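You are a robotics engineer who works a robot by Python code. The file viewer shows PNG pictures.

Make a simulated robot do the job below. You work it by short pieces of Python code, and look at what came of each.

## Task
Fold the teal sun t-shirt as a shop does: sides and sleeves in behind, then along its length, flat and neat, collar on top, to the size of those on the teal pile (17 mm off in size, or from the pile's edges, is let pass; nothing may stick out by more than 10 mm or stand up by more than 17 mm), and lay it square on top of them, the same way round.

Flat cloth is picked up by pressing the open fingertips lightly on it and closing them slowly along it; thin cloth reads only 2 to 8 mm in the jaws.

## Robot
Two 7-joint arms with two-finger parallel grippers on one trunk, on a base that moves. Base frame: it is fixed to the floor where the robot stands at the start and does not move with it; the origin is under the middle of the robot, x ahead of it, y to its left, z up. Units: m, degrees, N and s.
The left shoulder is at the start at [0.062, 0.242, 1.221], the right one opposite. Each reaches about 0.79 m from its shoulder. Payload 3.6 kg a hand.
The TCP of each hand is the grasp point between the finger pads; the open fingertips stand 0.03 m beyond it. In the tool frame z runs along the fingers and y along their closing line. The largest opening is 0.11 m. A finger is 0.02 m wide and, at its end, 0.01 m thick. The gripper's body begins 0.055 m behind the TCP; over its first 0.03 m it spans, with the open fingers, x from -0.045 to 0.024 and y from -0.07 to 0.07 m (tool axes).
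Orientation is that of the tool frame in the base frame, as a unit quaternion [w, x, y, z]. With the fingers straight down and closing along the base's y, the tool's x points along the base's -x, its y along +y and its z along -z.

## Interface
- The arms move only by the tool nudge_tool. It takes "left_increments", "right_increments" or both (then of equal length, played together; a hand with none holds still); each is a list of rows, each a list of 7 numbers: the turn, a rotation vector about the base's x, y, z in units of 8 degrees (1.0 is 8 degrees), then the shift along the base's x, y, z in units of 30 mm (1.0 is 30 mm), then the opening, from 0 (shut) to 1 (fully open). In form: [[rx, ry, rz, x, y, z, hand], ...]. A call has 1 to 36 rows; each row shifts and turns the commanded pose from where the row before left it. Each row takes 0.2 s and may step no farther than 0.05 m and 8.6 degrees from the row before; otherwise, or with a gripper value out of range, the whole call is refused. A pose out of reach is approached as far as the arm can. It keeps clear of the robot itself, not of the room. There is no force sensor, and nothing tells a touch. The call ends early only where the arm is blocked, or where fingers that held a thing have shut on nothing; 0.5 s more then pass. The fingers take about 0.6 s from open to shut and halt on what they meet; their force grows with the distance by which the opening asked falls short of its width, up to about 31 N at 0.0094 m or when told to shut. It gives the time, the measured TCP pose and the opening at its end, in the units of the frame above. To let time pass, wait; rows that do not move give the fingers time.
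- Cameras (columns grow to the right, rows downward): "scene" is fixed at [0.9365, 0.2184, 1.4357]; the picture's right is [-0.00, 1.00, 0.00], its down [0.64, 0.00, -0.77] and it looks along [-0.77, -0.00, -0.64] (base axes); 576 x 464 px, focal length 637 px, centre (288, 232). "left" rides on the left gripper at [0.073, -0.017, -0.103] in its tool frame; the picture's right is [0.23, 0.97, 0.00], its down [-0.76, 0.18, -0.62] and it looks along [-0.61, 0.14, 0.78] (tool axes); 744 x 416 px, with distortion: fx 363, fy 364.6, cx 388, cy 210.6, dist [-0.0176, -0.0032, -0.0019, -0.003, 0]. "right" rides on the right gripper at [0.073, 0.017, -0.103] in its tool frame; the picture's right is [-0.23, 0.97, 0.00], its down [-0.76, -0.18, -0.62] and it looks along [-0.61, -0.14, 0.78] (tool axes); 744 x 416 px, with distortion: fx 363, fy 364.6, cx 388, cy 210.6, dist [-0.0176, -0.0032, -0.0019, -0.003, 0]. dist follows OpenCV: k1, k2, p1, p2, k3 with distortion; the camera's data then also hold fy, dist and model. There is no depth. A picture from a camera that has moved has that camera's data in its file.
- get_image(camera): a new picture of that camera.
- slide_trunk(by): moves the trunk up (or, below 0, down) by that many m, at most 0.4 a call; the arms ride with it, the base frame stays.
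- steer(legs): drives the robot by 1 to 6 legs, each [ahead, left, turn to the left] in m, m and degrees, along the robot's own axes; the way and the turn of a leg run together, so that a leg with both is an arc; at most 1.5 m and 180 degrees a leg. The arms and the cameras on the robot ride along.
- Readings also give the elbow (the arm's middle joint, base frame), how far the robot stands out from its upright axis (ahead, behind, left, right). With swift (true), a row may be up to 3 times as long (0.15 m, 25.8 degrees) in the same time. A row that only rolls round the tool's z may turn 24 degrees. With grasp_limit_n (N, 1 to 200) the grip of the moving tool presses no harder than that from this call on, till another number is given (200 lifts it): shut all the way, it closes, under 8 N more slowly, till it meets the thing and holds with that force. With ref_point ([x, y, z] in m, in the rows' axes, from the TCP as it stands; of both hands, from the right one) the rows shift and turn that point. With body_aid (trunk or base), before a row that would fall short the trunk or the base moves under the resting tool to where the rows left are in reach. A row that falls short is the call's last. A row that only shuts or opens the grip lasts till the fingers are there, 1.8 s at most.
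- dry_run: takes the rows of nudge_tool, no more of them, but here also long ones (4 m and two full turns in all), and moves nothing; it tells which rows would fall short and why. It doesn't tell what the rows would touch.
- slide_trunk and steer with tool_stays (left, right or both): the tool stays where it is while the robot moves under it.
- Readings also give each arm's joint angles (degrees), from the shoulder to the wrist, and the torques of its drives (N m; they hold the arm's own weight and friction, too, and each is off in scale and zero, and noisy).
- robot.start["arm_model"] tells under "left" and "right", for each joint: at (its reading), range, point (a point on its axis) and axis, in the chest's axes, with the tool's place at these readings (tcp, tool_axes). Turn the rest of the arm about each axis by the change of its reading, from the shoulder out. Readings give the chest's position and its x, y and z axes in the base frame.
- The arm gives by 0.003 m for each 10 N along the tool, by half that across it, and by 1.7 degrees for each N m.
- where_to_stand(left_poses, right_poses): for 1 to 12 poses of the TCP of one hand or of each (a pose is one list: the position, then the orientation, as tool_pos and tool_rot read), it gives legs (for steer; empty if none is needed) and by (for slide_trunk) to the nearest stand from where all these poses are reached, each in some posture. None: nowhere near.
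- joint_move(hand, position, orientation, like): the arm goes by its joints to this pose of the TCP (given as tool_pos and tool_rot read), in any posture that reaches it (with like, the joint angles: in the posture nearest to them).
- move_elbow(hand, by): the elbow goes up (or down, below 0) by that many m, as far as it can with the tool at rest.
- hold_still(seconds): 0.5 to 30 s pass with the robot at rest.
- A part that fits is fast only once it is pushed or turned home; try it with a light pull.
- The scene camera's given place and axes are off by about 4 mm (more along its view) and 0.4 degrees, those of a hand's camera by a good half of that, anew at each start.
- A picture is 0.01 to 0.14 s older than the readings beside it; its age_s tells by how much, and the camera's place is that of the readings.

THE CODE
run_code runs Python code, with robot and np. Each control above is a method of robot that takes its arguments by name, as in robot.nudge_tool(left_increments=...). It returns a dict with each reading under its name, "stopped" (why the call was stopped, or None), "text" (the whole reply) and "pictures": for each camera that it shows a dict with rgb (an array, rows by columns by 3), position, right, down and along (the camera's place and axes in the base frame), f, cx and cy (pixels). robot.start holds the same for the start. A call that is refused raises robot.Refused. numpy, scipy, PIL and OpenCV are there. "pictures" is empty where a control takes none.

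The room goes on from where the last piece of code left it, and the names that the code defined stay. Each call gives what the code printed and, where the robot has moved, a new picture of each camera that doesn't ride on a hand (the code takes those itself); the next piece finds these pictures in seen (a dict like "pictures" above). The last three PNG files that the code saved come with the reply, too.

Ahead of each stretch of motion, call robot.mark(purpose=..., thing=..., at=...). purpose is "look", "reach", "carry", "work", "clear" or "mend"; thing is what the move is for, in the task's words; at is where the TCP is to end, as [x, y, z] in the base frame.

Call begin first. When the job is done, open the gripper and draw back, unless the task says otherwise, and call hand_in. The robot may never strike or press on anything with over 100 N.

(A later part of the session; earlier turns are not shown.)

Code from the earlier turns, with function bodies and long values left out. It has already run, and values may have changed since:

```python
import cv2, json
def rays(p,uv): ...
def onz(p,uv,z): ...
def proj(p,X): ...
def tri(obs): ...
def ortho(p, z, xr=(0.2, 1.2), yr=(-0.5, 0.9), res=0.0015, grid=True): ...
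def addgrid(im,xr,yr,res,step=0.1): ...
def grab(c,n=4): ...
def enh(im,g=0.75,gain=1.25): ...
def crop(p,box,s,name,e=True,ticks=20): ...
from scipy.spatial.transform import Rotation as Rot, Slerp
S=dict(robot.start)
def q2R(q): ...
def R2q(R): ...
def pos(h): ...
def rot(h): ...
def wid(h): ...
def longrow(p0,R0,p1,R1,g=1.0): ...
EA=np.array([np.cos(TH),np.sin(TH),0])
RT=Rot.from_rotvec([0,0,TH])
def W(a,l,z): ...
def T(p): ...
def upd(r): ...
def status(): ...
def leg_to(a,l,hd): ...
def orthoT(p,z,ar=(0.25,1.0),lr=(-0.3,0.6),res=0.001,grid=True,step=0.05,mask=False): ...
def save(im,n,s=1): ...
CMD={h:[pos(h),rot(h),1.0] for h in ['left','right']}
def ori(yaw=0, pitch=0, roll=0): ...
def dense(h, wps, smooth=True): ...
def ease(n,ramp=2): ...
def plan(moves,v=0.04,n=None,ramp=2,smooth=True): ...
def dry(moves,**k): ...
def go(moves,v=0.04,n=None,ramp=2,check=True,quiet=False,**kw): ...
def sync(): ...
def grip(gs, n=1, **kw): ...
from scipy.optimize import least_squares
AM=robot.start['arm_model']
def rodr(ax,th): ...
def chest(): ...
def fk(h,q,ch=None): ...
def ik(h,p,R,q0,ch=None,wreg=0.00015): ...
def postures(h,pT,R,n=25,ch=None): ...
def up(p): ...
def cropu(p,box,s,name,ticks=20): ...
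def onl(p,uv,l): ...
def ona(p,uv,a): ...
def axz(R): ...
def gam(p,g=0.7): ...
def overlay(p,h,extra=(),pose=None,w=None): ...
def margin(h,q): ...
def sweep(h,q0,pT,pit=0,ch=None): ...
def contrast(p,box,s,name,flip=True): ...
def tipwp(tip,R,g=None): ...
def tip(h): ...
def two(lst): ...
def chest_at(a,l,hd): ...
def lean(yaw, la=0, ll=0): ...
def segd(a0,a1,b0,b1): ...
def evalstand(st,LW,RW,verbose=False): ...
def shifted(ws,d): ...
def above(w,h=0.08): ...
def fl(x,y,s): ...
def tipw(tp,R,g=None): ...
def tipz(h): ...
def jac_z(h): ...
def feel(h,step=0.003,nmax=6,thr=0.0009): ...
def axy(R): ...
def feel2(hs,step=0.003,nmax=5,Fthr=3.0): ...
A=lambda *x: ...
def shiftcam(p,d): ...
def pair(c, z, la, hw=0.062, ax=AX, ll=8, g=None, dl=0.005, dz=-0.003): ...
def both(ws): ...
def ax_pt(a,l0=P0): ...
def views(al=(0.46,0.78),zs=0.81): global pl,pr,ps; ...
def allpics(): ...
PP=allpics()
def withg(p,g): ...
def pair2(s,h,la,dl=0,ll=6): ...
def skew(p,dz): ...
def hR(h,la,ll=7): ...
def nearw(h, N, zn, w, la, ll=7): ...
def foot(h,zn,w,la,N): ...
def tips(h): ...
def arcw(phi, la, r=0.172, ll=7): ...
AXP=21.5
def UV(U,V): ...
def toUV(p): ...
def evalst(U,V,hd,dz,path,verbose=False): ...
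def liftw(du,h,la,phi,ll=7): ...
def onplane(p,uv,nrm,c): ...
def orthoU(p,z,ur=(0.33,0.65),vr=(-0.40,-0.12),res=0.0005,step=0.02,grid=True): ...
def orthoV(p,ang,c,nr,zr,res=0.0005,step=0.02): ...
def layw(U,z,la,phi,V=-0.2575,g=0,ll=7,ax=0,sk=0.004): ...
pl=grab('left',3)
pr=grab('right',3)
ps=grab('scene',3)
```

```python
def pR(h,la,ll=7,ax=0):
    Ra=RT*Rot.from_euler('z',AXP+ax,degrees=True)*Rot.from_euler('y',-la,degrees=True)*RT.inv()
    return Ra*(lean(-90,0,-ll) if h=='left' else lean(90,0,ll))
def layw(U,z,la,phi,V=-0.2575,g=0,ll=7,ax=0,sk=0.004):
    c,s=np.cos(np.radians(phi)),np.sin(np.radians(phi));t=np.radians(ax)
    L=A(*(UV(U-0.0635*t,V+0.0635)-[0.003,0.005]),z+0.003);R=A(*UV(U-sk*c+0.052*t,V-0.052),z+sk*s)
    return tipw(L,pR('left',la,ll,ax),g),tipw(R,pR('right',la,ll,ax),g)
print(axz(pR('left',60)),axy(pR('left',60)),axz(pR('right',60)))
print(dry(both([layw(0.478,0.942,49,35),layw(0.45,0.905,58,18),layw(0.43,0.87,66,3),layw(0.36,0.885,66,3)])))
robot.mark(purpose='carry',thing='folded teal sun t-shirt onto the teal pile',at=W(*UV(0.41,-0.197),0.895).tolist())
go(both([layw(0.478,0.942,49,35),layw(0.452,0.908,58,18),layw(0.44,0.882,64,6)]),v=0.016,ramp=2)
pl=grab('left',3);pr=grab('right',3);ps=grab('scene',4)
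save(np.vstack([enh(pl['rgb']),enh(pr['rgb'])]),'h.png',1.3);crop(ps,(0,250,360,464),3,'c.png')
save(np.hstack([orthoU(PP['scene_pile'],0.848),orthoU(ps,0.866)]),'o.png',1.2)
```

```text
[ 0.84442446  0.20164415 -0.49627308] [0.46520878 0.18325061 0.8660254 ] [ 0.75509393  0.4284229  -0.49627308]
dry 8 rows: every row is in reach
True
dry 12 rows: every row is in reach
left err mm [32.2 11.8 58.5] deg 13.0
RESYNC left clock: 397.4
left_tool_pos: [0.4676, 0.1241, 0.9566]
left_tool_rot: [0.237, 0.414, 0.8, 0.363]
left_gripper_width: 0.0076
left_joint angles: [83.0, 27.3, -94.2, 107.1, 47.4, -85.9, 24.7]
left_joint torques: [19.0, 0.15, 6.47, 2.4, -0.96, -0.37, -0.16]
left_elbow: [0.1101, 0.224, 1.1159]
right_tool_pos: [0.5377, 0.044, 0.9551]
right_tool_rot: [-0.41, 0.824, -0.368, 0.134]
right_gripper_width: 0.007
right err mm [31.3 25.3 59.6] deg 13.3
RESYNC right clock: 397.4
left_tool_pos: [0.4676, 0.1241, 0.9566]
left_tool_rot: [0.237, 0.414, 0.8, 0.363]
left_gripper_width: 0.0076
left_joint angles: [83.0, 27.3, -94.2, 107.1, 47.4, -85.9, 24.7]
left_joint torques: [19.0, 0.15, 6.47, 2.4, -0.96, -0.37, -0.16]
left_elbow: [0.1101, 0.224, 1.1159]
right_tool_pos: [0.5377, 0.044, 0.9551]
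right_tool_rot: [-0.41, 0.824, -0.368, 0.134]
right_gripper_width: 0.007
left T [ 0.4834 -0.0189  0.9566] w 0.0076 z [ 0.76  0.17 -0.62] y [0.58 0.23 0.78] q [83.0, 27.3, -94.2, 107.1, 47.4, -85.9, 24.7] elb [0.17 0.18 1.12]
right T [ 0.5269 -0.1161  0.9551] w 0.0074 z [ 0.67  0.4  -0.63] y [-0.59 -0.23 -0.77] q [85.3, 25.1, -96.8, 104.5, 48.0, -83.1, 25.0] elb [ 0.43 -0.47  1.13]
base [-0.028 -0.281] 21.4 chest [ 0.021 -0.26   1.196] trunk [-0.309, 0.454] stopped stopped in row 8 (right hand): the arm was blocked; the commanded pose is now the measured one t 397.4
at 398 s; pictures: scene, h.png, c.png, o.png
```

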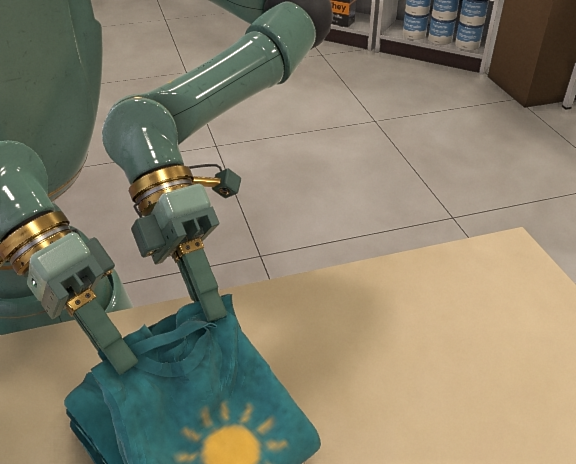

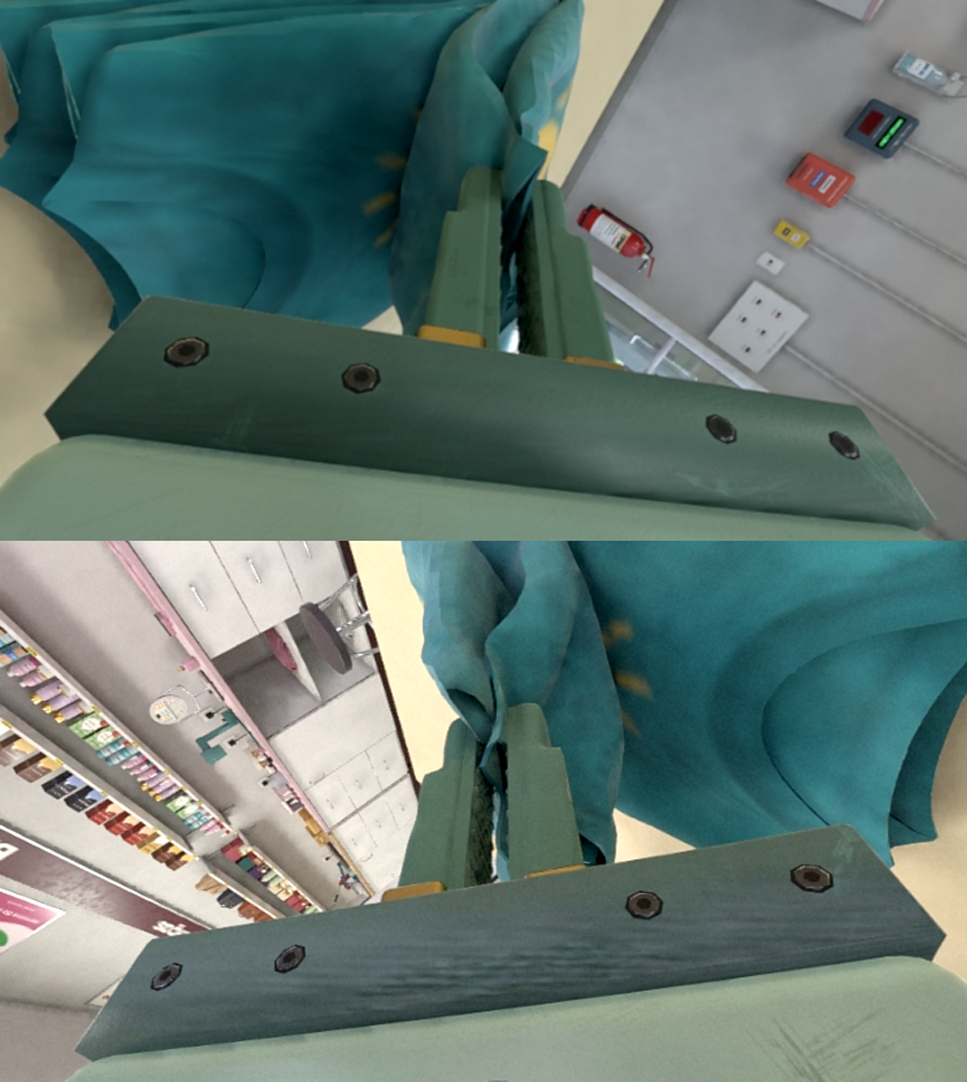

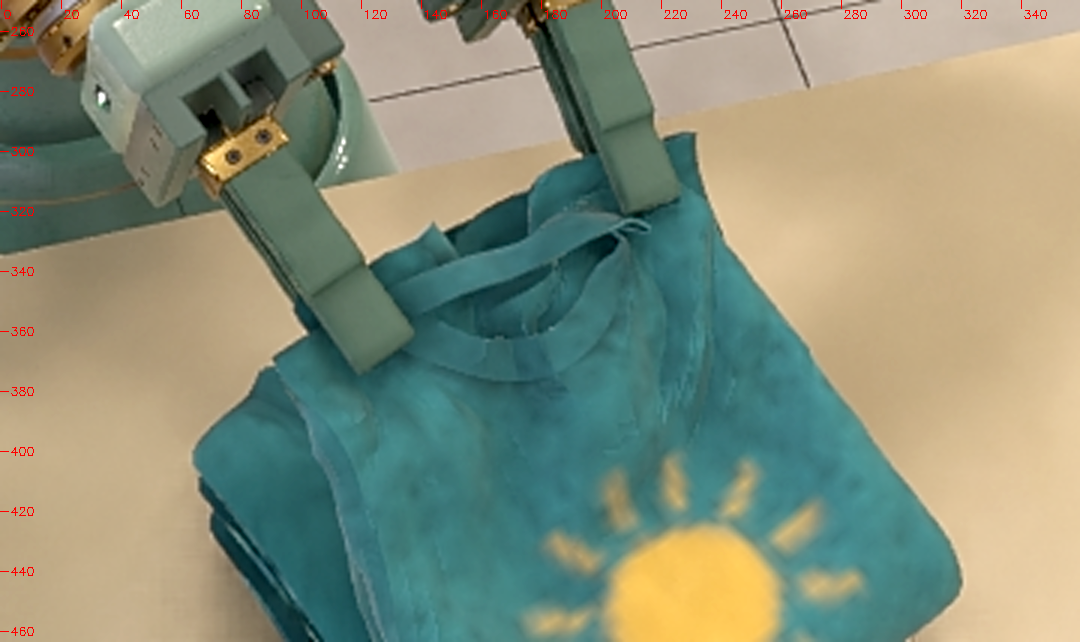

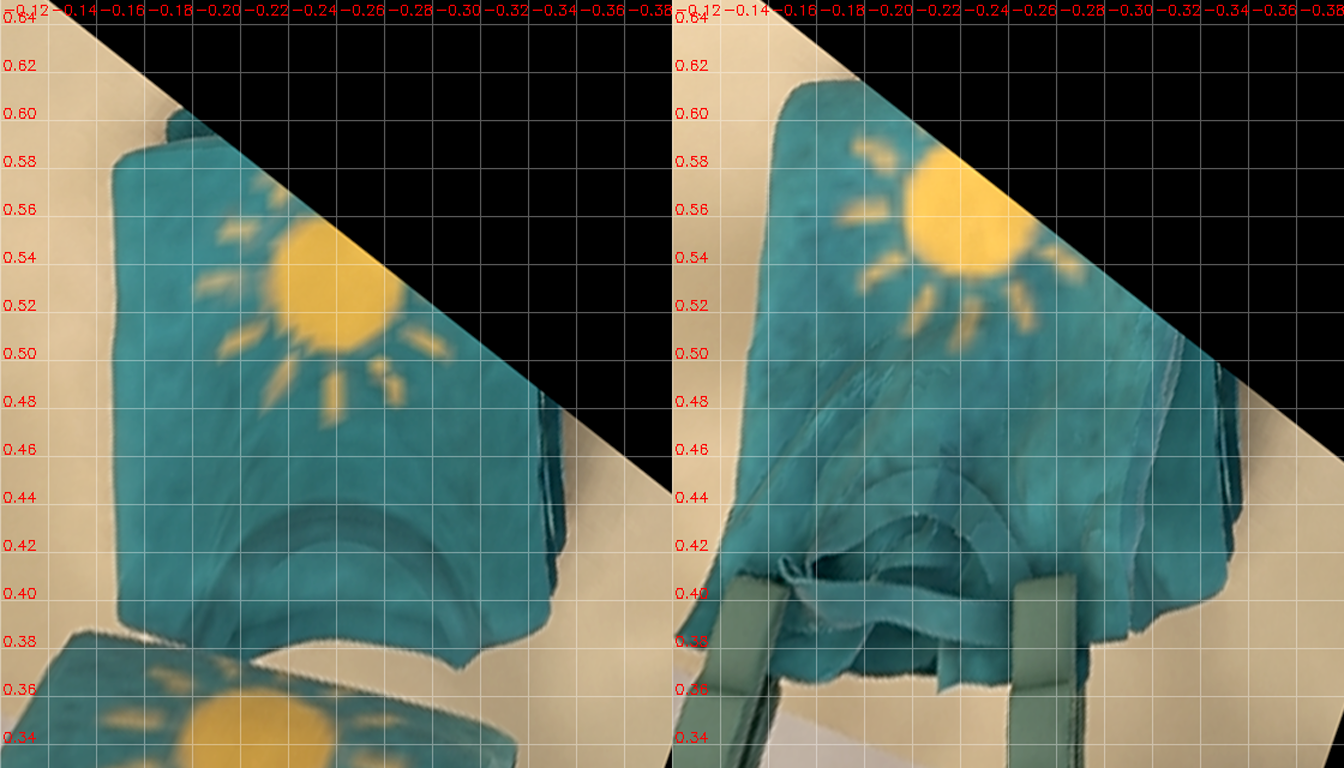

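```python
print({k:v for k,v in S.items() if k not in('pictures','text')})
print(toUV(tipz('left')),toUV(tipz('right')))
print(T(fk('right',S['right_joint angles'])[2]).round(3))
def allpics():
    out=[]
    def walk(k,v):
        if isinstance(v,dict) and 'rgb' in v and 'position' in v: out.append((k,v))
        elif isinstance(v,dict):
            for kk,vv in v.items(): 
                if isinstance(vv,(dict,tuple,list)): walk(f'{k}.{kk}',vv)
        elif isinstance(v,(tuple,list)) and len(v)<30:
            for i,vv in enumerate(v):
                if isinstance(vv,(dict,tuple,list)): walk(f'{k}[{i}]',vv)
    for k,v in list(globals().items()):
        if not k.startswith('_') and isinstance(v,(dict,tuple,list)): walk(k,v)
    walk('start',robot.start)
    return out
AP=allpics();print(len(AP))
X=W(0.43,-0.55,1.1)
for k,p in AP:
    uv,dep,r2=proj(p,X);H,Wd=p['rgb'].shape[:2]
    if dep[0]>0 and r2[0]<2.2 and -60<uv[0,0]<Wd+60 and -60<uv[0,1]<H+60: print(k,uv.round(),dep.round(2),T(p['position']).round(2))
```

```text
{'stopped': 'stopped in row 8 (right hand): the arm was blocked; the commanded pose is now the measured one', 'clock': 397.4, 'left_tool_pos': [0.4676, 0.1241, 0.9566], 'left_tool_rot': [0.237, 0.414, 0.8, 0.363], 'left_gripper_width': 0.0076, 'left_joint angles': [83.0, 27.3, -94.2, 107.1, 47.4, -85.9, 24.7], 'left_joint torques': [19.0, 0.15, 6.47, 2.4, -0.96, -0.37, -0.16], 'left_elbow': [0.1101, 0.224, 1.1159], 'right_tool_pos': [0.5377, 0.044, 0.9551], 'right_tool_rot': [-0.41, 0.824, -0.368, 0.134], 'right_gripper_width': 0.0074, 'right_joint angles': [85.3, 25.1, -96.8, 104.5, 48.0, -83.1, 25.0], 'right_joint torques': [19.19, -0.56, 7.25, 1.94, -0.7, -0.49, 0.03], 'right_elbow': [0.552, -0.3271, 1.126], 'trunk travel left (down, up)': [-0.309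, 0.454], 'robot x, y, heading': [0.0561, -0.2765, 38.5], 'stands out': [0.61, 0.32, 0.42, 0.41], 'chest position': [0.0966, -0.2427, 1.1961], 'chest axes': [[0.7783, 0.6121, -0.1397], [-0.6183, 0.786, -0.0005], [0.1095, 0.0868, 0.9902]], 'arm_model': {'left': {'at': [156.16, 76.72, -127.73, 124.38, 155.86, -125.18, 89.07], 'range': [[-66.0, 170.0], [-23.0, 147.0], [-147.0, 147.0], [2.0, 144.0], [-164.0, 164.0], [-164.0, 164.0], [-172.0, 172.0]], 'point': [[0.0195, 0.1734, 0.0003], [0.0195, 0.2415, 0.0003], [0.0281, 0.3326, 0.02], [0.0738, 0.5398, 0.0792], [0.1518, 0.4958, 0.1156], [0.2822, 0.3588, 0.1662], [0.2883, 0.3587, 0.1116]], 'axis': [[0.0, -1.0, -0.0002], [-0.9148, -0.0001, 0.4039], [-0.0928, -0.9732, -0.2104], [0.483, 0.1408, -0.8642], [-0.6662, 0.6995, -0.2584], [-0.9161, -0.0094, 0.4008], [-0.1112, 0.0013, 0.9938]], 'slides': [False, False, False, False, False, False, False], 'tcp': [0.3034, 0.3585, -0.0226], 'tool_axes': [[-0.9938, 0.0047, -0.1112], [0.0048, 1.0, -0.0008], [0.1112, -0.0013, -0.9938]]}, 'right': {'at': [113.34, 7.06, -87.58, 117.78, -106.09, 104.77, -102.39], 'range': [[-66.0, 170.0], [-23.0, 147.0], [-147.0, 147.0], [2.0, 144.0], [-164.0, 164.0], [-164.0, 164.0], [-172.0, 172.0]], 'point': [[0.0195, -0.1739, 0.0002], [0.0195, -0.242, 0.0002], [0.1047, -0.2535, 0.037], [0.3065, -0.2514, 0.1255], [0.3, -0.155, 0.1271], [0.2335, 0.028, 0.1063], [0.2399, 0.0277, 0.0517]], 'axis': [[0.0, -1.0, -0.0002], [0.3965, 0.0002, -0.918], [0.9111, -0.1229, 0.3935], [-0.4009, -0.0421, 0.9151], [-0.3398, 0.9345, -0.1059], [-0.7815, 0.1835, -0.5963], [0.1161, -0.0072, -0.9932]], 'slides': [False, False, False, False, False, False, False], 'tcp': [0.2555, 0.0267, -0.0824], 'tool_axes': [[-0.9932, 0.0016, -0.1161], [0.0024, 1.0, -0.007], [0.1161, -0.0072, -0.9932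]]}}, "right joints allow a turn about the tool's z of": [210.0, -230.0], "left joints allow a turn about the tool's z of": [240.0, -210.0], 'stopped in row 6 (right hand)': 'the held thing left the tool; the commanded pose is now the measured one', 'stopped in row 4 (left hand)': 'the held thing left the tool; the commanded pose is now the measured one', 'stopped in row 8 (right hand)': 'the arm was blocked; the commanded pose is now the measured one'}
[[ 0.46601298 -0.19844827  0.9378838 ]] [[ 0.47071665 -0.29732647  0.93625827]]
[[ 0.102 -0.416  1.194]
 [ 0.126 -0.479  1.194]
 [ 0.217 -0.487  1.175]
 [ 0.432 -0.475  1.125]
 [ 0.44  -0.381  1.104]
 [ 0.399 -0.192  1.075]
 [ 0.436 -0.17   1.04 ]]
169
P4.left [[231. 120.]] [1.14] [0.36 0.71 1.25]
P7.left [[284. 230.]] [1.] [0.47 0.45 1.39]
P8.left [[284. 230.]] [1.] [0.47 0.45 1.39]
P10.left [[292.  94.]] [0.99] [0.38 0.52 1.12]
P11.left [[485. 104.]] [0.96] [0.52 0.48 1.02]
PP.P4.left [[231. 120.]] [1.14] [0.36 0.71 1.25]
PP.P7.left [[284. 230.]] [1.] [0.47 0.45 1.39]
PP.P8.left [[284. 230.]] [1.] [0.47 0.45 1.39]
PP.P10.left [[292.  94.]] [0.99] [0.38 0.52 1.12]
PP.P11.left [[485. 104.]] [0.96] [0.52 0.48 1.02]
at 398 s; pictures: none, as the robot has not moved
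```

```python
D=dict(AP);J=fk('right',S['right_joint angles'])[2]
ims=[]
for k in ['P4.left','P7.left','P10.left','P11.left']:
    p=D[k];im=np.ascontiguousarray(enh(p['rgb']))
    uv=proj(p,J[[1,3,5]])[0]
    cv2.polylines(im,[uv.astype(np.int32)],False,(255,0,0),1,cv2.LINE_AA);cv2.circle(im,tuple(int(x) for x in uv[1]),int(0.06*363/proj(p,J[3])[1][0]),(255,0,0),1)
    ims.append(im)
save(np.vstack([np.hstack(ims[:2]),np.hstack(ims[2:])]),'o.png',1.15)
```

```text
at 398 s; pictures: o.png
```

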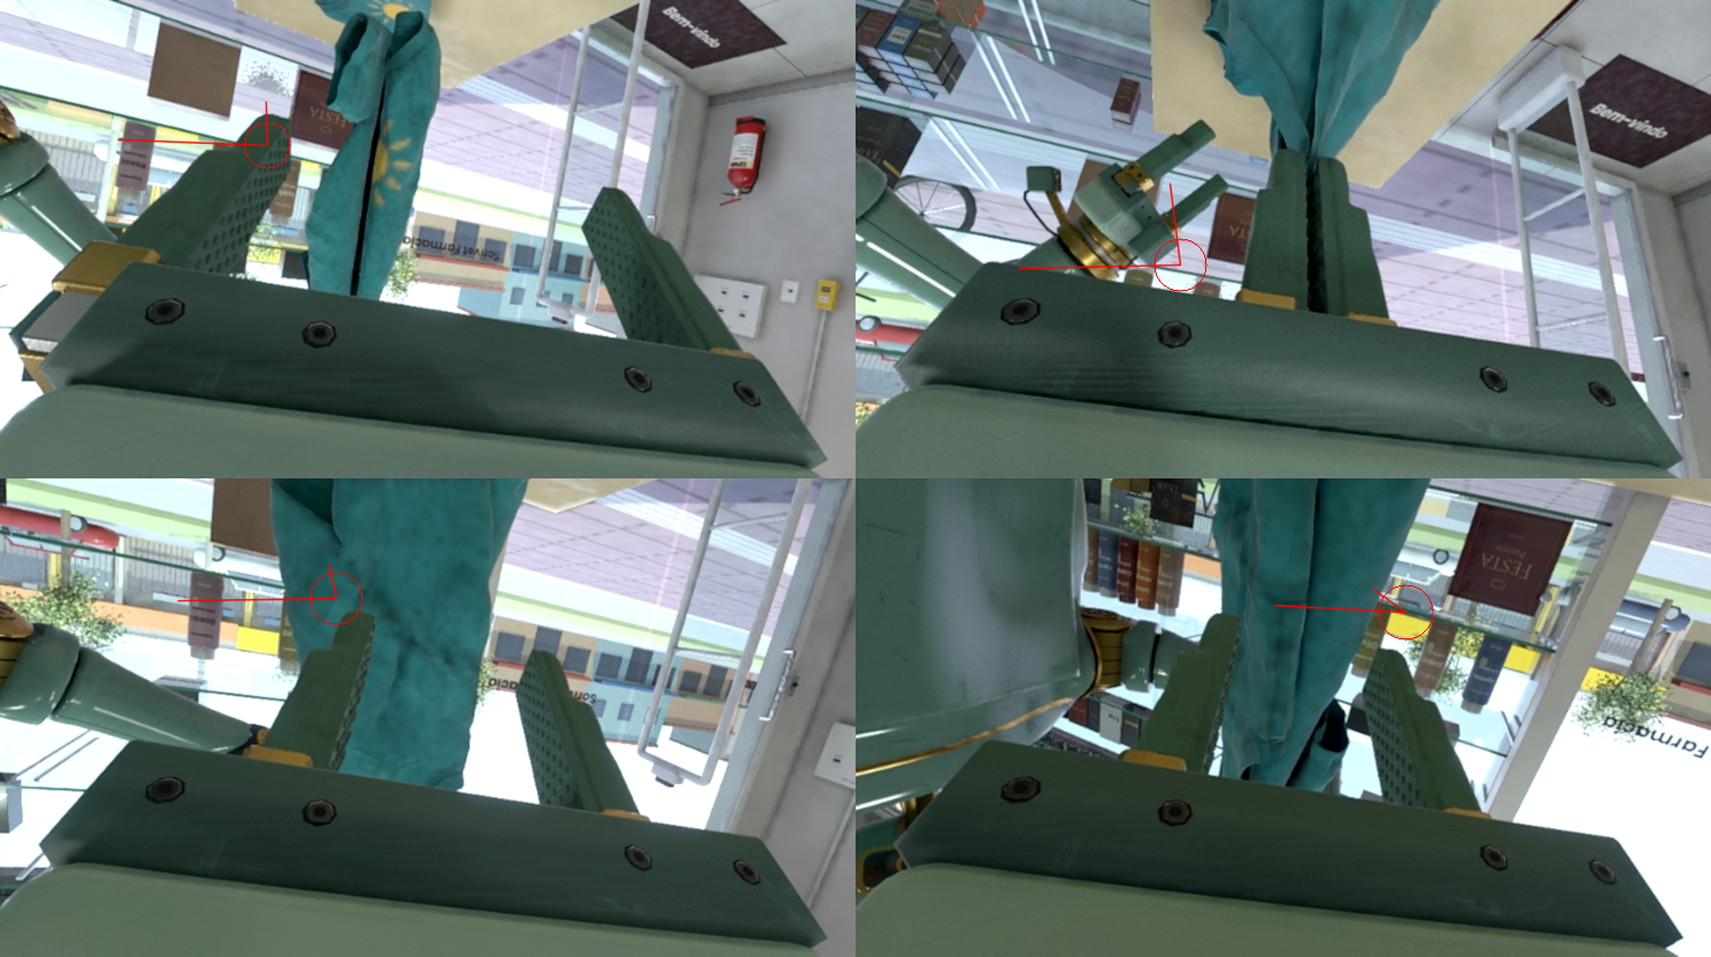

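```python
crop(D['P4.left'],(60,0,360,220),4,'a.png');crop(D['P7.left'],(0,0,400,280),3,'b.png');crop(D['P11.left'],(400,0,744,300),3.5,'c.png') if False else crop(D['P11.left'],(400,0,744,300),3,'c.png')
```

```text
at 398 s; pictures: a.png, b.png, c.png
```

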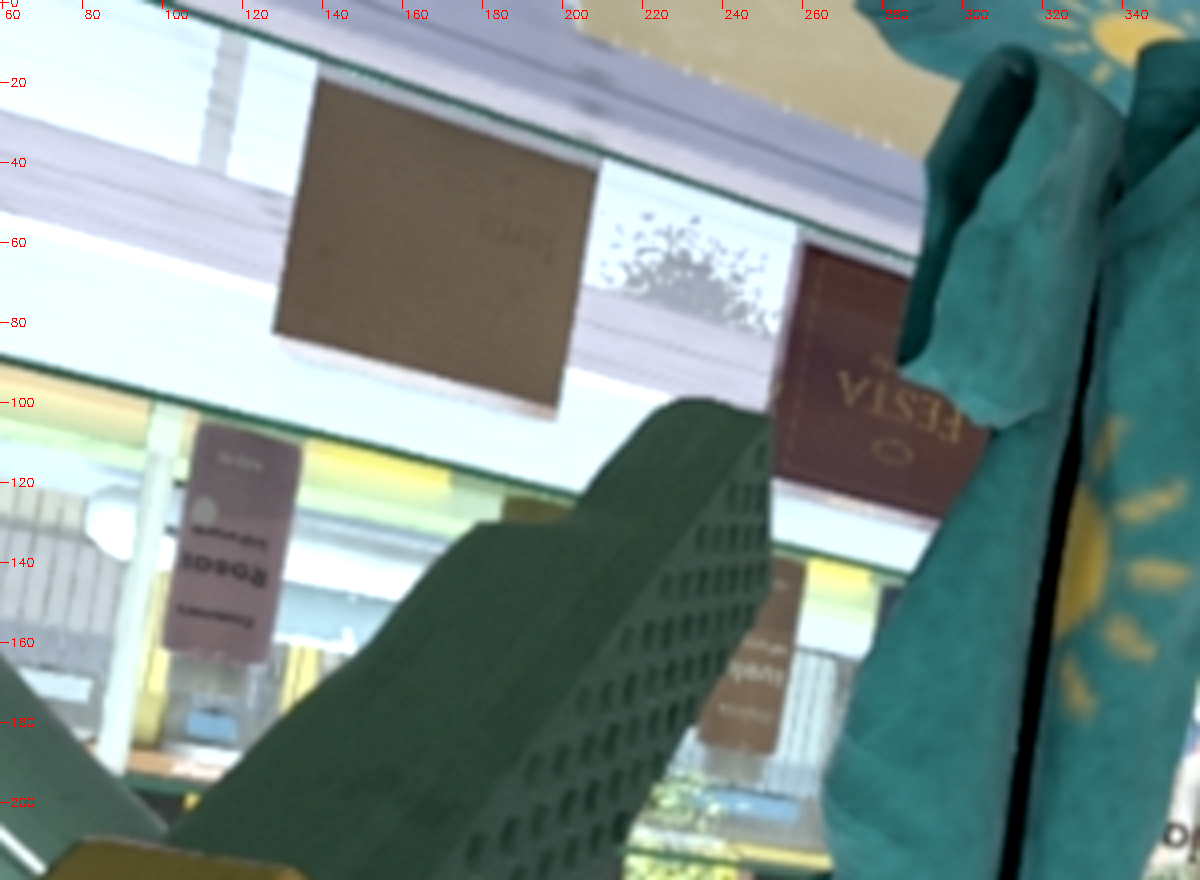

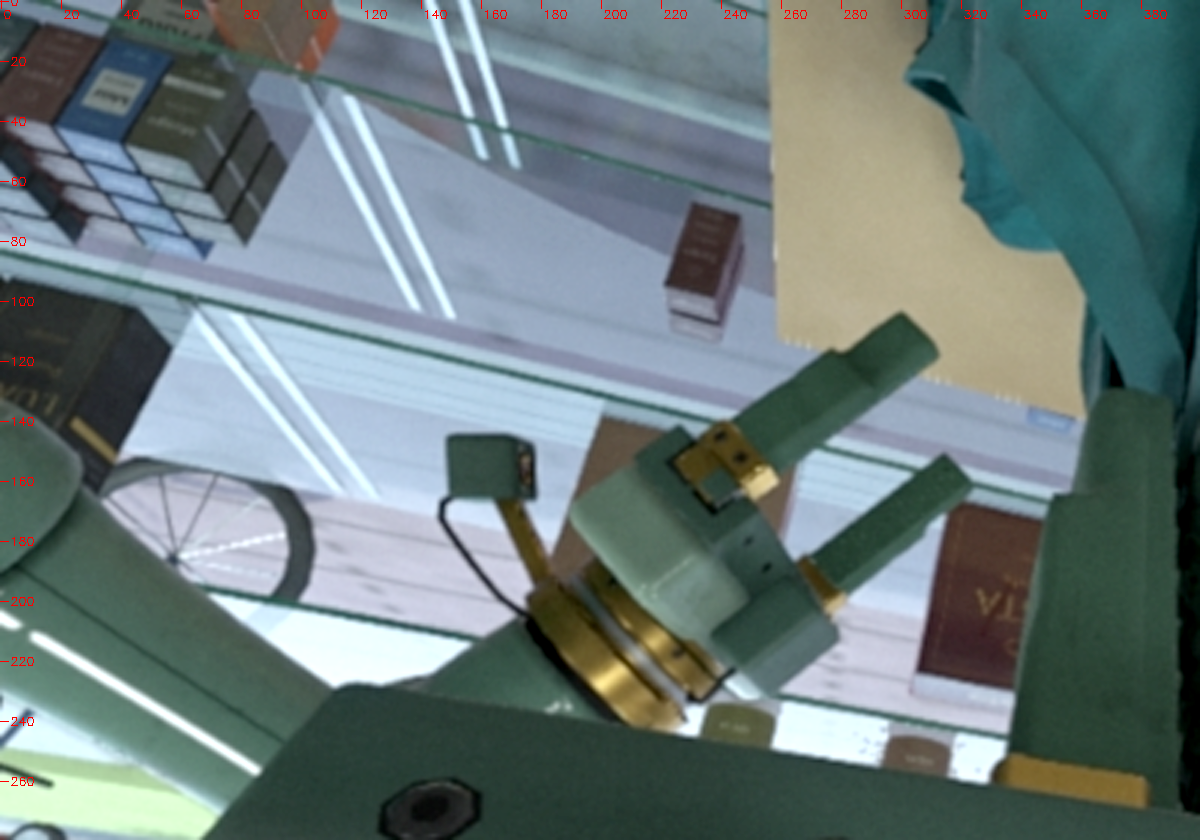

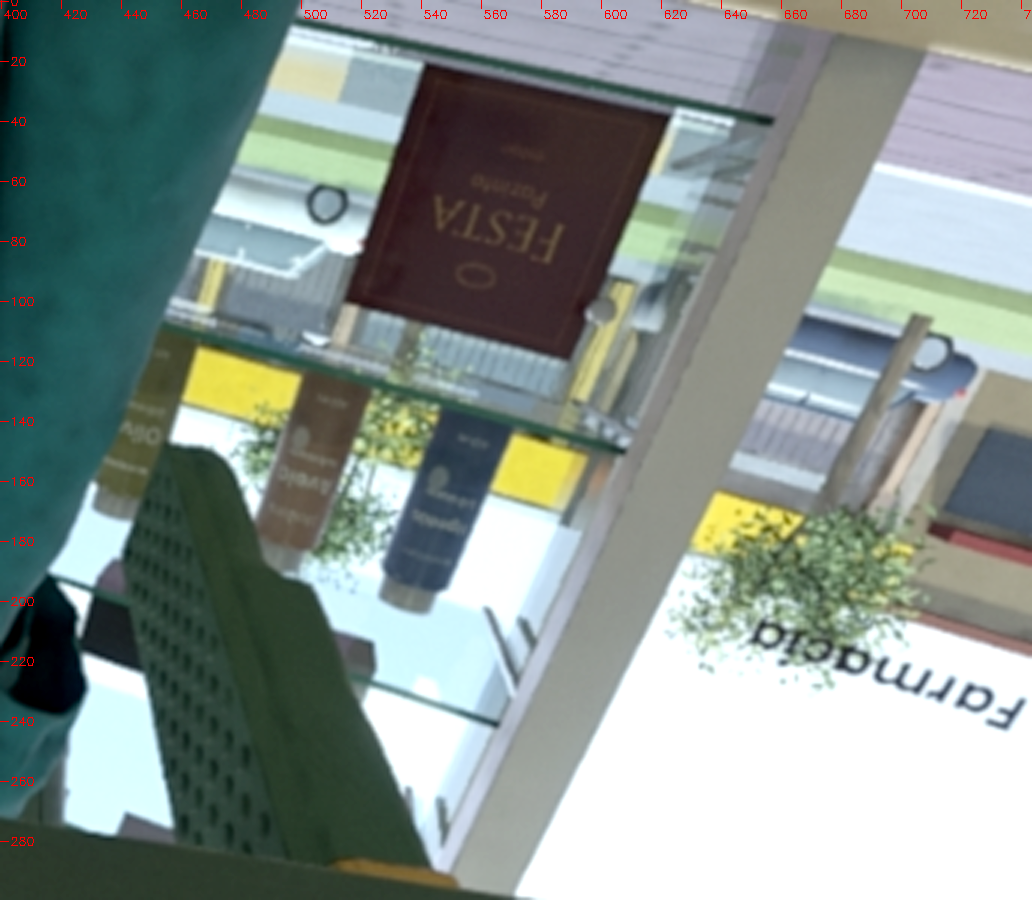

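```python
p4,p7,p11=D['P4.left'],D['P7.left'],D['P11.left']
for nm,obs in {'festa bl':[(p4,(260,60)),(p7,(317,167)),(p11,(541,20))],'festa tl':[(p4,(253,119)),(p7,(305,224)),(p11,(514,100))],'aveia':[(p4,(243,187)),(p11,(496,182))],'brown bl':[(p4,(139,18)),(p7,(200,139))]}.items():
    X,e=tri([(p,A(*uv)) for p,uv in obs]);print(nm,T(X).round(3),e)
def line3(o1,o2):
    Ns=[];ds=[]
    for p,a,b in(o1,o2):
        r=rays(p,A(a,b));n=np.cross(r[0],r[1]);n/=np.linalg.norm(n);Ns.append(n);ds.append(n@p['position'])
    out=[]
    for a in(0.0,0.2,0.45,0.7):
        out.append(T(np.linalg.solve(np.array(Ns+[EA]),np.array(ds+[a]))).round(3).tolist())
    return out
print('shelf lo',line3((p7,(0,84),(345,166)),(p11,(498,7),(655,40))))
print('shelf lo',line3((p4,(100,1),(286,64)),(p11,(498,7),(655,40))))
print('shelf mid',line3((p7,(70,197),(332,245)),(p11,(455,108),(608,150))))
print('shelf mid',line3((p4,(60,88),(285,143)),(p11,(455,108),(608,150))))
```

```text
festa bl [ 0.489 -0.578  0.88 ] [array([ 1.5, -1.2]), array([1.2, 1.6]), array([-3.6, -0.1])]
festa tl [ 0.492 -0.556  1.074] [array([-0.1, -1.9]), array([2.6, 1.7]), array([-3. ,  0.4])]
aveia [ 0.517 -0.638  1.308] [array([2.8, 1.8]), array([-2.6, -2.4])]
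brown bl [ 0.154 -0.548  0.889] [array([-0.2,  0.1]), array([ 0.2, -0. ])]
shelf lo [[0.0, -0.518, 0.882], [0.2, -0.521, 0.88], [0.45, -0.525, 0.878], [0.7, -0.528, 0.876]]
shelf lo [[0.0, -0.547, 0.877], [0.2, -0.56, 0.874], [0.45, -0.576, 0.871], [0.7, -0.592, 0.867]]
shelf mid [[-0.0, -0.522, 1.129], [0.2, -0.523, 1.128], [0.45, -0.523, 1.126], [0.7, -0.524, 1.124]]
shelf mid [[-0.0, -0.522, 1.129], [0.2, -0.538, 1.129], [0.45, -0.558, 1.129], [0.7, -0.578, 1.129]]
at 398 s; pictures: none, as the robot has not moved
```

```python
CMD['left'][2]=CMD['right'][2]=0
def evalT(a,l,hd,dz,path,verbose=False):
    cp,cR=chest_at(a,l,hd);ch=(cp+[0,0,dz],cR)
    q={h:list(S[h+'_joint angles']) for h in('left','right')};worst=0;dm=9;mg=99;lmin=9;fr=9
    fw=A(np.cos(np.radians(hd)),np.sin(np.radians(hd)))
    for wl,wr in path:
        G={}
        for h,w in(('left',wl),('right',wr)):
            qq,e,ea=ik(h,W(*w[0]),w[1],q[h],ch);q[h]=qq;p,R,pts=fk(h,qq,ch);G[h]=[pts[1],pts[3],pts[5],p];worst=max(worst,e+ea/500);mg=min(mg,margin(h,qq))
            lmin=min(lmin,T(pts)[:,1].min());fr=min(fr,(T(pts[5])[:2]-[a,l])@fw)
            if verbose:print(h,qq.round(0),round(e,3),T(pts[[1,3,5]]).round(2).tolist())
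        dm=min(dm,min(segd(G['left'][i],G['left'][i+1],G['right'][j],G['right'][j+1]) for i in range(3) for j in range(3)))
    return [round(float(x),3) for x in(worst,dm,mg,lmin,fr)]
path=[layw(0.47,0.936,51,35),layw(0.43,0.87,66,3),layw(0.35,0.885,66,3),layw(0.39,0.87,20,3),layw(0.5,0.88,20,3)]
for st in [(-0.028,-0.28,21.4),(-0.06,-0.18,21.4),(-0.10,-0.18,21.4),(-0.10,-0.14,21.4),(-0.12,-0.16,10),(-0.12,-0.2,21.4),(-0.08,-0.2,35),(-0.14,-0.16,15),(-0.14,-0.12,10)]:
    print(st,evalT(*st,0,path))
```

```text
(-0.028, -0.28, 21.4) [0.0, 0.119, 20.814, -0.514, 0.274]
(-0.06, -0.18, 21.4) [0.0, 0.119, 12.439, -0.525, 0.268]
(-0.1, -0.18, 21.4) [0.0, 0.119, 10.759, -0.53, 0.305]
(-0.1, -0.14, 21.4) [0.0, 0.119, 3.973, -0.526, 0.29]
(-0.12, -0.16, 10) [0.0, 0.119, 27.203, -0.536, 0.323]
(-0.12, -0.2, 21.4) [0.003, 0.119, 2.7, -0.533, 0.331]
(-0.08, -0.2, 35) [0.03, 0.119, 1.0, -0.503, 0.244]
(-0.14, -0.16, 15) [0.001, 0.119, 6.532, -0.533, 0.341]
(-0.14, -0.12, 10) [0.0, 0.119, 15.627, -0.527, 0.336]
at 398 s; pictures: none, as the robot has not moved
```

```python
path=[layw(0.47,0.936,51,35),layw(0.43,0.87,66,3),layw(0.35,0.885,66,3)]
for st in [(-0.2,-0.2,21.4),(-0.25,-0.2,21.4),(-0.2,-0.15,10),(-0.25,-0.15,10),(-0.28,-0.12,5),(-0.2,-0.05,0),(-0.22,-0.1,0),(-0.15,0.0,0),(-0.1,0.05,-10),(-0.15,0.1,-10)]:
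    print(st,evalT(*st,0,path))
def swivel(h,w,st,dz=0):
    cp,cR=chest_at(*st);ch=(cp+[0,0,dz],cR);q=np.array(S[h+'_joint angles']);rg=np.array(AM[h]['range']);Rm=w[1].as_matrix();p=W(*w[0])
    q,_,_=ik(h,p,w[1],q,ch);z0=fk(h,q,ch)[2][3][2];res=[]
    for sg in(1,-1):
        qq=q.copy()
        for dzz in np.arange(0,0.3,0.04):
            def f(x):
                a,b,pts=fk(h,x,ch);return np.r_[(a-p)*3,Rot.from_matrix(b@Rm.T).as_rotvec(),(pts[3][2]-z0-sg*dzz)*0.3]
            s=least_squares(f,np.clip(qq,rg[:,0]+1.1,rg[:,1]-1.1),bounds=(rg[:,0]+1,rg[:,1]-1),max_nfev=80);qq=s.x;e=f(qq)
            if np.linalg.norm(e)>0.004:break
            res.append((sg*dzz,T(fk(h,qq,ch)[2][3]).round(3),qq.round(0)))
    for r in sorted(res,key=lambda r:r[0]):print(round(r[0],2),r[1],r[2])
for st in [(-0.028,-0.28,21.4),(-0.1,-0.18,15)]:
    print(st);swivel('right',path[1][1],st)
```

```text
(-0.2, -0.2, 21.4) [0.0, 0.119, 12.953, -0.53, 0.405]
(-0.25, -0.2, 21.4) [0.026, 0.119, 1.0, -0.518, 0.452]
(-0.2, -0.15, 10) [0.0, 0.119, 26.929, -0.515, 0.4]
(-0.25, -0.15, 10) [0.0, 0.119, 15.531, -0.473, 0.449]
(-0.28, -0.12, 5) [0.016, 0.119, 8.525, -0.407, 0.478]
(-0.2, -0.05, 0) [0.0, 0.119, 24.295, -0.45, 0.398]
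(-0.22, -0.1, 0) [0.0, 0.119, 30.022, -0.447, 0.418]
(-0.15, 0.0, 0) [0.0, 0.119, 17.021, -0.464, 0.348]
(-0.1, 0.05, -10) [0.0, 0.119, 14.068, -0.438, 0.321]
(-0.15, 0.1, -10) [0.0, 0.119, 8.695, -0.377, 0.379]
(-0.028, -0.28, 21.4)
-0.16 [ 0.223 -0.489  0.896] [ 20.  12. -43. 108.  -8. -67. -22.]
-0.12 [ 0.3   -0.516  0.936] [ 35.  23. -63. 108.  -1. -77.   1.]
-0.08 [ 0.348 -0.518  0.976] [ 48.  27. -78. 108.   4. -83.  17.]
-0.04 [ 0.382 -0.509  1.016] [ 60.  28. -92. 108.  10. -87.  30.]
0.0 [ 0.407 -0.492  1.056] [  71.   27. -105.  108.   15.  -90.   42.]
-0.0 [ 0.407 -0.492  1.056] [  71.   27. -105.  108.   15.  -90.   42.]
0.04 [ 0.423 -0.468  1.096] [  81.   23. -118.  108.   21.  -93.   54.]
0.08 [ 0.431 -0.437  1.136] [  91.   17. -129.  108.   26.  -94.   65.]
0.12 [ 0.428 -0.397  1.176] [  99.    9. -140.  108.   31.  -94.   78.]
(-0.1, -0.18, 15)
-0.2 [ 0.088 -0.363  0.887] [ 14.  -2. -14. 104.  14. -51. -74.]
-0.16 [ 0.172 -0.467  0.924] [ 27.  23. -41. 104.   6. -54. -31.]
-0.12 [ 0.218 -0.495  0.964] [ 39.  32. -58. 104.   4. -56. -10.]
-0.08 [ 0.254 -0.504  1.004] [ 51.  37. -74. 104.   4. -59.   6.]
-0.04 [ 0.284 -0.502  1.044] [ 63.  38. -91. 104.   4. -62.  20.]
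0.0 [ 0.308 -0.49   1.084] [  75.   36. -106.  104.    5.  -65.   33.]
-0.0 [ 0.308 -0.49   1.084] [  75.   36. -106.  104.    5.  -65.   33.]
0.04 [ 0.327 -0.468  1.124] [  86.   32. -121.  104.    7.  -68.   47.]
0.08 [ 0.34  -0.434  1.164] [  96.   26. -135.  104.    9.  -70.   61.]
0.12 [ 0.344 -0.397  1.195] [ 103.   18. -146.  104.   11.  -73.   73.]
at 398 s; pictures: none, as the robot has not moved
```

```python
def raised(h,dz):
    q=np.array(S[h+'_joint angles']);ch=chest();p,Rm,pts=fk(h,q,ch);z0=pts[3][2];rg=np.array(AM[h]['range'])
    def f(x):
        a,b,pts=fk(h,x,ch);return np.r_[(a-p)*3,Rot.from_matrix(b@Rm.T).as_rotvec(),(pts[3][2]-z0-dz)*0.3]
    return least_squares(f,q,bounds=(rg[:,0]+1,rg[:,1]-1)).x
def sim(st,dz,path,verbose=False):
    q={'left':np.array(S['left_joint angles']),'right':raised('right',dz)};s0=A(-0.028,-0.281,21.4);cur=((T(pos('left')),rot('left')),(T(pos('right')),rot('right')))
    seq=[(s0+(A(*st)-s0)*t,cur) for t in np.linspace(0,1,6)]+[(A(*st),w) for w in path];out=[];mg=99;worst=0
    for s,(wl,wr) in seq:
        ch=chest_at(*s)
        for h,w in(('left',wl),('right',wr)):
            q[h],e,ea=ik(h,W(*w[0]),w[1],q[h],ch);mg=min(mg,margin(h,q[h]));worst=max(worst,e)
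        pts=T(fk('right',q['right'],ch)[2]);out.append(round(float(pts[3,1]),3))
        if verbose:print(q['left'].round(0),q['right'].round(0),pts[3].round(2))
    return out,round(mg),round(worst,3)
path=[layw(0.45,0.905,58,18),layw(0.43,0.87,66,3),layw(0.39,0.877,66,3),layw(0.35,0.885,66,3),layw(0.36,0.92,45,3),layw(0.39,0.87,25,3)]
for dz in (0.05,0.08):
  for st in [(-0.028,-0.281,21.4),(-0.1,-0.18,15),(-0.14,-0.12,5),(-0.18,-0.1,0),(-0.2,-0.06,0),(-0.14,-0.03,-5)]:
    print(dz,st,sim(st,dz,path))
```

```text
0.05 (-0.028, -0.281, 21.4) ([-0.46, -0.46, -0.46, -0.46, -0.46, -0.46, -0.474, -0.471, -0.482, -0.491, -0.498, -0.489], 18, np.float64(0.0))
0.05 (-0.1, -0.18, 15) ([-0.46, -0.461, -0.461, -0.46, -0.456, -0.452, -0.478, -0.484, -0.505, -0.523, -0.515, -0.473], 22, np.float64(0.0))
0.05 (-0.14, -0.12, 5) ([-0.46, -0.462, -0.459, -0.451, -0.437, -0.415, -0.454, -0.468, -0.496, -0.521, -0.502, -0.441], 31, np.float64(0.0))
0.05 (-0.18, -0.1, 0) ([-0.46, -0.461, -0.455, -0.439, -0.411, -0.371, -0.421, -0.436, -0.47, -0.5, -0.482, -0.4], 28, np.float64(0.0))
0.05 (-0.2, -0.06, 0) ([-0.46, -0.461, -0.452, -0.431, -0.394, -0.351, -0.397, -0.407, -0.442, -0.471, -0.456, -0.368], 26, np.float64(0.0))
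0.05 (-0.14, -0.03, -5) ([-0.46, -0.461, -0.455, -0.439, -0.41, -0.362, -0.413, -0.428, -0.458, -0.485, -0.469, -0.399], 22, np.float64(0.0))
0.08 (-0.028, -0.281, 21.4) ([-0.447, -0.447, -0.447, -0.447, -0.447, -0.447, -0.458, -0.455, -0.465, -0.474, -0.489, -0.483], 18, np.float64(0.0))
0.08 (-0.1, -0.18, 15) ([-0.447, -0.448, -0.448, -0.447, -0.444, -0.439, -0.466, -0.473, -0.493, -0.511, -0.505, -0.465], 22, np.float64(0.0))
0.08 (-0.14, -0.12, 5) ([-0.447, -0.449, -0.446, -0.438, -0.424, -0.402, -0.445, -0.462, -0.49, -0.514, -0.491, -0.435], 22, np.float64(0.0))
0.08 (-0.18, -0.1, 0) ([-0.447, -0.449, -0.442, -0.426, -0.397, -0.343, -0.412, -0.435, -0.47, -0.5, -0.476, -0.4], 9, np.float64(0.0))
0.08 (-0.2, -0.06, 0) ([-0.447, -0.448, -0.439, -0.418, -0.378, -0.344, -0.396, -0.408, -0.443, -0.473, -0.458, -0.369], 18, np.float64(0.0))
0.08 (-0.14, -0.03, -5) ([-0.447, -0.448, -0.442, -0.426, -0.397, -0.345, -0.406, -0.427, -0.458, -0.485, -0.451, -0.392], 13, np.float64(0.0))
at 398 s; pictures: none, as the robot has not moved
```

```python
path=[layw(0.45,0.905,58,18),layw(0.43,0.87,66,3),layw(0.39,0.877,66,3),layw(0.36,0.885,66,3),layw(0.37,0.92,45,3),layw(0.39,0.87,35,3)]
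for dz in (0.05,):
  for st in [(-0.24,-0.06,0),(-0.22,-0.02,0),(-0.2,0.02,0),(-0.2,0.0,-5),(-0.18,0.04,-8),(-0.14,0.08,-10),(-0.1,0.1,-15),(-0.1,0.14,-18)]:
    print(dz,st,sim(st,dz,path))
sim((-0.22,-0.02,0),0.05,path,True)
```

```text
0.05 (-0.24, -0.06, 0) ([-0.46, -0.46, -0.447, -0.418, -0.371, -0.301, -0.356, -0.367, -0.405, -0.429, -0.409, -0.353], 21, np.float64(0.0))
0.05 (-0.22, -0.02, 0) ([-0.46, -0.46, -0.448, -0.421, -0.371, -0.325, -0.366, -0.374, -0.408, -0.43, -0.415, -0.365], 16, np.float64(0.0))
0.05 (-0.2, 0.02, 0) ([-0.46, -0.46, -0.449, -0.422, -0.373, -0.33, -0.367, -0.373, -0.404, -0.425, -0.412, -0.368], 9, np.float64(0.0))
0.05 (-0.2, 0.0, -5) ([-0.46, -0.46, -0.448, -0.42, -0.367, -0.319, -0.359, -0.367, -0.399, -0.421, -0.408, -0.358], 22, np.float64(0.0))
0.05 (-0.18, 0.04, -8) ([-0.46, -0.46, -0.448, -0.418, -0.359, -0.314, -0.349, -0.356, -0.386, -0.406, -0.396, -0.349], 19, np.float64(0.0))
0.05 (-0.14, 0.08, -10) ([-0.46, -0.461, -0.45, -0.423, -0.369, -0.323, -0.354, -0.358, -0.384, -0.402, -0.395, -0.356], 14, np.float64(0.0))
0.05 (-0.1, 0.1, -15) ([-0.46, -0.461, -0.452, -0.426, -0.375, -0.323, -0.356, -0.358, -0.382, -0.398, -0.395, -0.36], 15, np.float64(0.0))
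0.05 (-0.1, 0.14, -18) ([-0.46, -0.461, -0.449, -0.416, -0.35, -0.245, -0.308, -0.327, -0.355, -0.372, -0.364, -0.327], 2, np.float64(0.0))
[ 83.  27. -94. 107.  47. -86.  25.] [  96.   23. -110.  104.   49.  -77.   34.] [ 0.44 -0.46  1.18]
[ 83.  21. -93. 100.  49. -89.  28.] [  98.   26. -111.  101.   46.  -65.   24.] [ 0.38 -0.46  1.18]
[ 83.  16. -92.  92.  50. -91.  29.] [  99.   27. -113.   95.   46.  -52.   14.] [ 0.33 -0.45  1.19]
[ 83.  10. -92.  81.  51. -90.  29.] [ 100.   26. -116.   85.   48.  -39.    1.] [ 0.27 -0.42  1.19]
[ 84.   3. -91.  68.  51. -87.  26.] [ 103.   20. -123.   72.   60.  -22.  -16.] [ 0.21 -0.37  1.2 ]
[ 85.  -5. -91.  50.  51. -80.  21.] [  91.   17. -103.   51.   94.  -27.  -68.] [ 0.15 -0.32  1.15]
[ 80.  -5. -96.  54.  41. -83.  32.] [ 80.  25. -91.  62.  61. -21. -54.] [ 0.13 -0.37  1.1 ]
[  75.   -7. -102.   52.   30.  -85.   42.] [ 62.  26. -71.  65.  37. -16. -53.] [ 0.09 -0.37  1.03]
[ 73.  -5. -99.  63.  32. -97.  47.] [ 56.  33. -64.  79.  32. -23. -48.] [ 0.06 -0.41  1.02]
[  71.   -5.  -97.   69.   33. -106.   49.] [ 51.  37. -61.  88.  30. -27. -45.] [ 0.04 -0.43  1.01]
[  77.   -1.  -83.   72.   55. -104.   35.] [ 68.  34. -66.  84.  69. -58. -51.] [ 0.09 -0.41  1.07]
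[ 76.  -3. -81.  58.  58. -91.  22.] [ 70.  24. -67.  65.  78. -63. -60.] [ 0.12 -0.37  1.07]
at 398 s; pictures: none, as the robot has not moved
```

```python
robot.mark(purpose='mend',thing='right elbow away from the glass shelf, holding the teal sun t-shirt',at=pos('right').tolist())
r=upd(robot.move_elbow(hand='right',by=0.06));print(r['stopped']);status()
print(toUV(tipz('left')),toUV(tipz('right')),S['right_joint torques'])
print(leg_to(-0.2,0.0,-5))
```

```text
None
left T [ 0.4834 -0.0185  0.9571] w 0.0076 z [ 0.76  0.17 -0.62] y [0.58 0.23 0.78] q [83.0, 27.3, -94.2, 107.0, 47.3, -85.7, 24.7] elb [0.17 0.18 1.12]
right T [ 0.5273 -0.1157  0.9554] w 0.0074 z [ 0.67  0.4  -0.63] y [-0.59 -0.23 -0.77] q [99.1, 21.7, -113.6, 104.4, 49.4, -75.1, 36.0] elb [ 0.44 -0.46  1.19]
base [-0.028 -0.28 ] 21.4 chest [ 0.021 -0.261  1.197] trunk [-0.309, 0.454] stopped None t 398.5
[[ 0.46618438 -0.19807327  0.9383838 ]] [[ 0.47127615 -0.29702764  0.93659352]] [19.6, -0.76, 6.44, 0.25, -0.67, -0.42, -0.04]
[-0.13180086741940597, 0.304898170967052, -26.4]
at 399 s; pictures: scene
```

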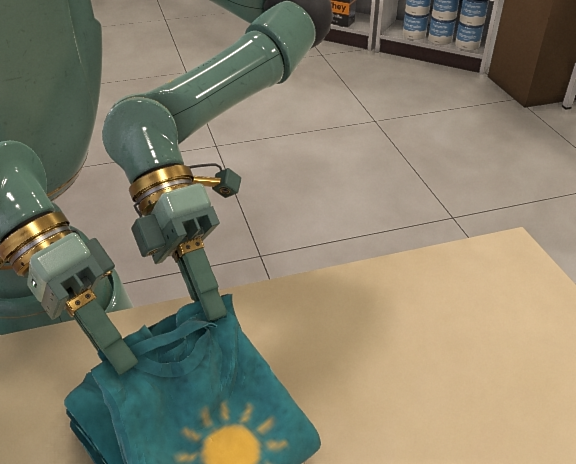

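```python
robot.mark(purpose='mend',thing='step away from the glass display, holding the teal sun t-shirt',at=pos('right').tolist())
r=upd(robot.steer(legs=[leg_to(-0.19,-0.015,-4)],tool_stays='both'));print(r['stopped']);status()
print(toUV(tipz('left')),toUV(tipz('right')),S['right_joint torques'])
sync();CMD['left'][2]=CMD['right'][2]=0
pl=grab('left',3);pr=grab('right',3);ps=grab('scene',4)
crop(overlay(overlay(ps,'left'),'right'),(0,250,360,464),3,'c.png')
```

```text
None
left T [ 0.4827 -0.019   0.9568] w 0.0076 z [ 0.76  0.16 -0.63] y [0.59 0.23 0.77] q [83.4, 9.5, -90.6, 76.3, 53.1, -93.6, 32.4] elb [0.2  0.2  1.11]
right T [ 0.5262 -0.1158  0.9546] w 0.0074 z [ 0.67  0.4  -0.63] y [-0.59 -0.22 -0.77] q [104.6, 14.7, -127.3, 69.9, 62.0, -18.7, -16.4] elb [ 0.21 -0.36  1.21]
base [-0.171 -0.056] -0.5 chest [-0.119 -0.057  1.196] trunk [-0.309, 0.454] stopped None t 404.6
[[ 0.46514716 -0.19838467  0.93794995]] [[ 0.47019373 -0.29697909  0.93577027]] [24.43, -0.8, 5.54, -2.54, -0.17, 0.34, -0.02]
at 405 s; pictures: scene, c.png
```

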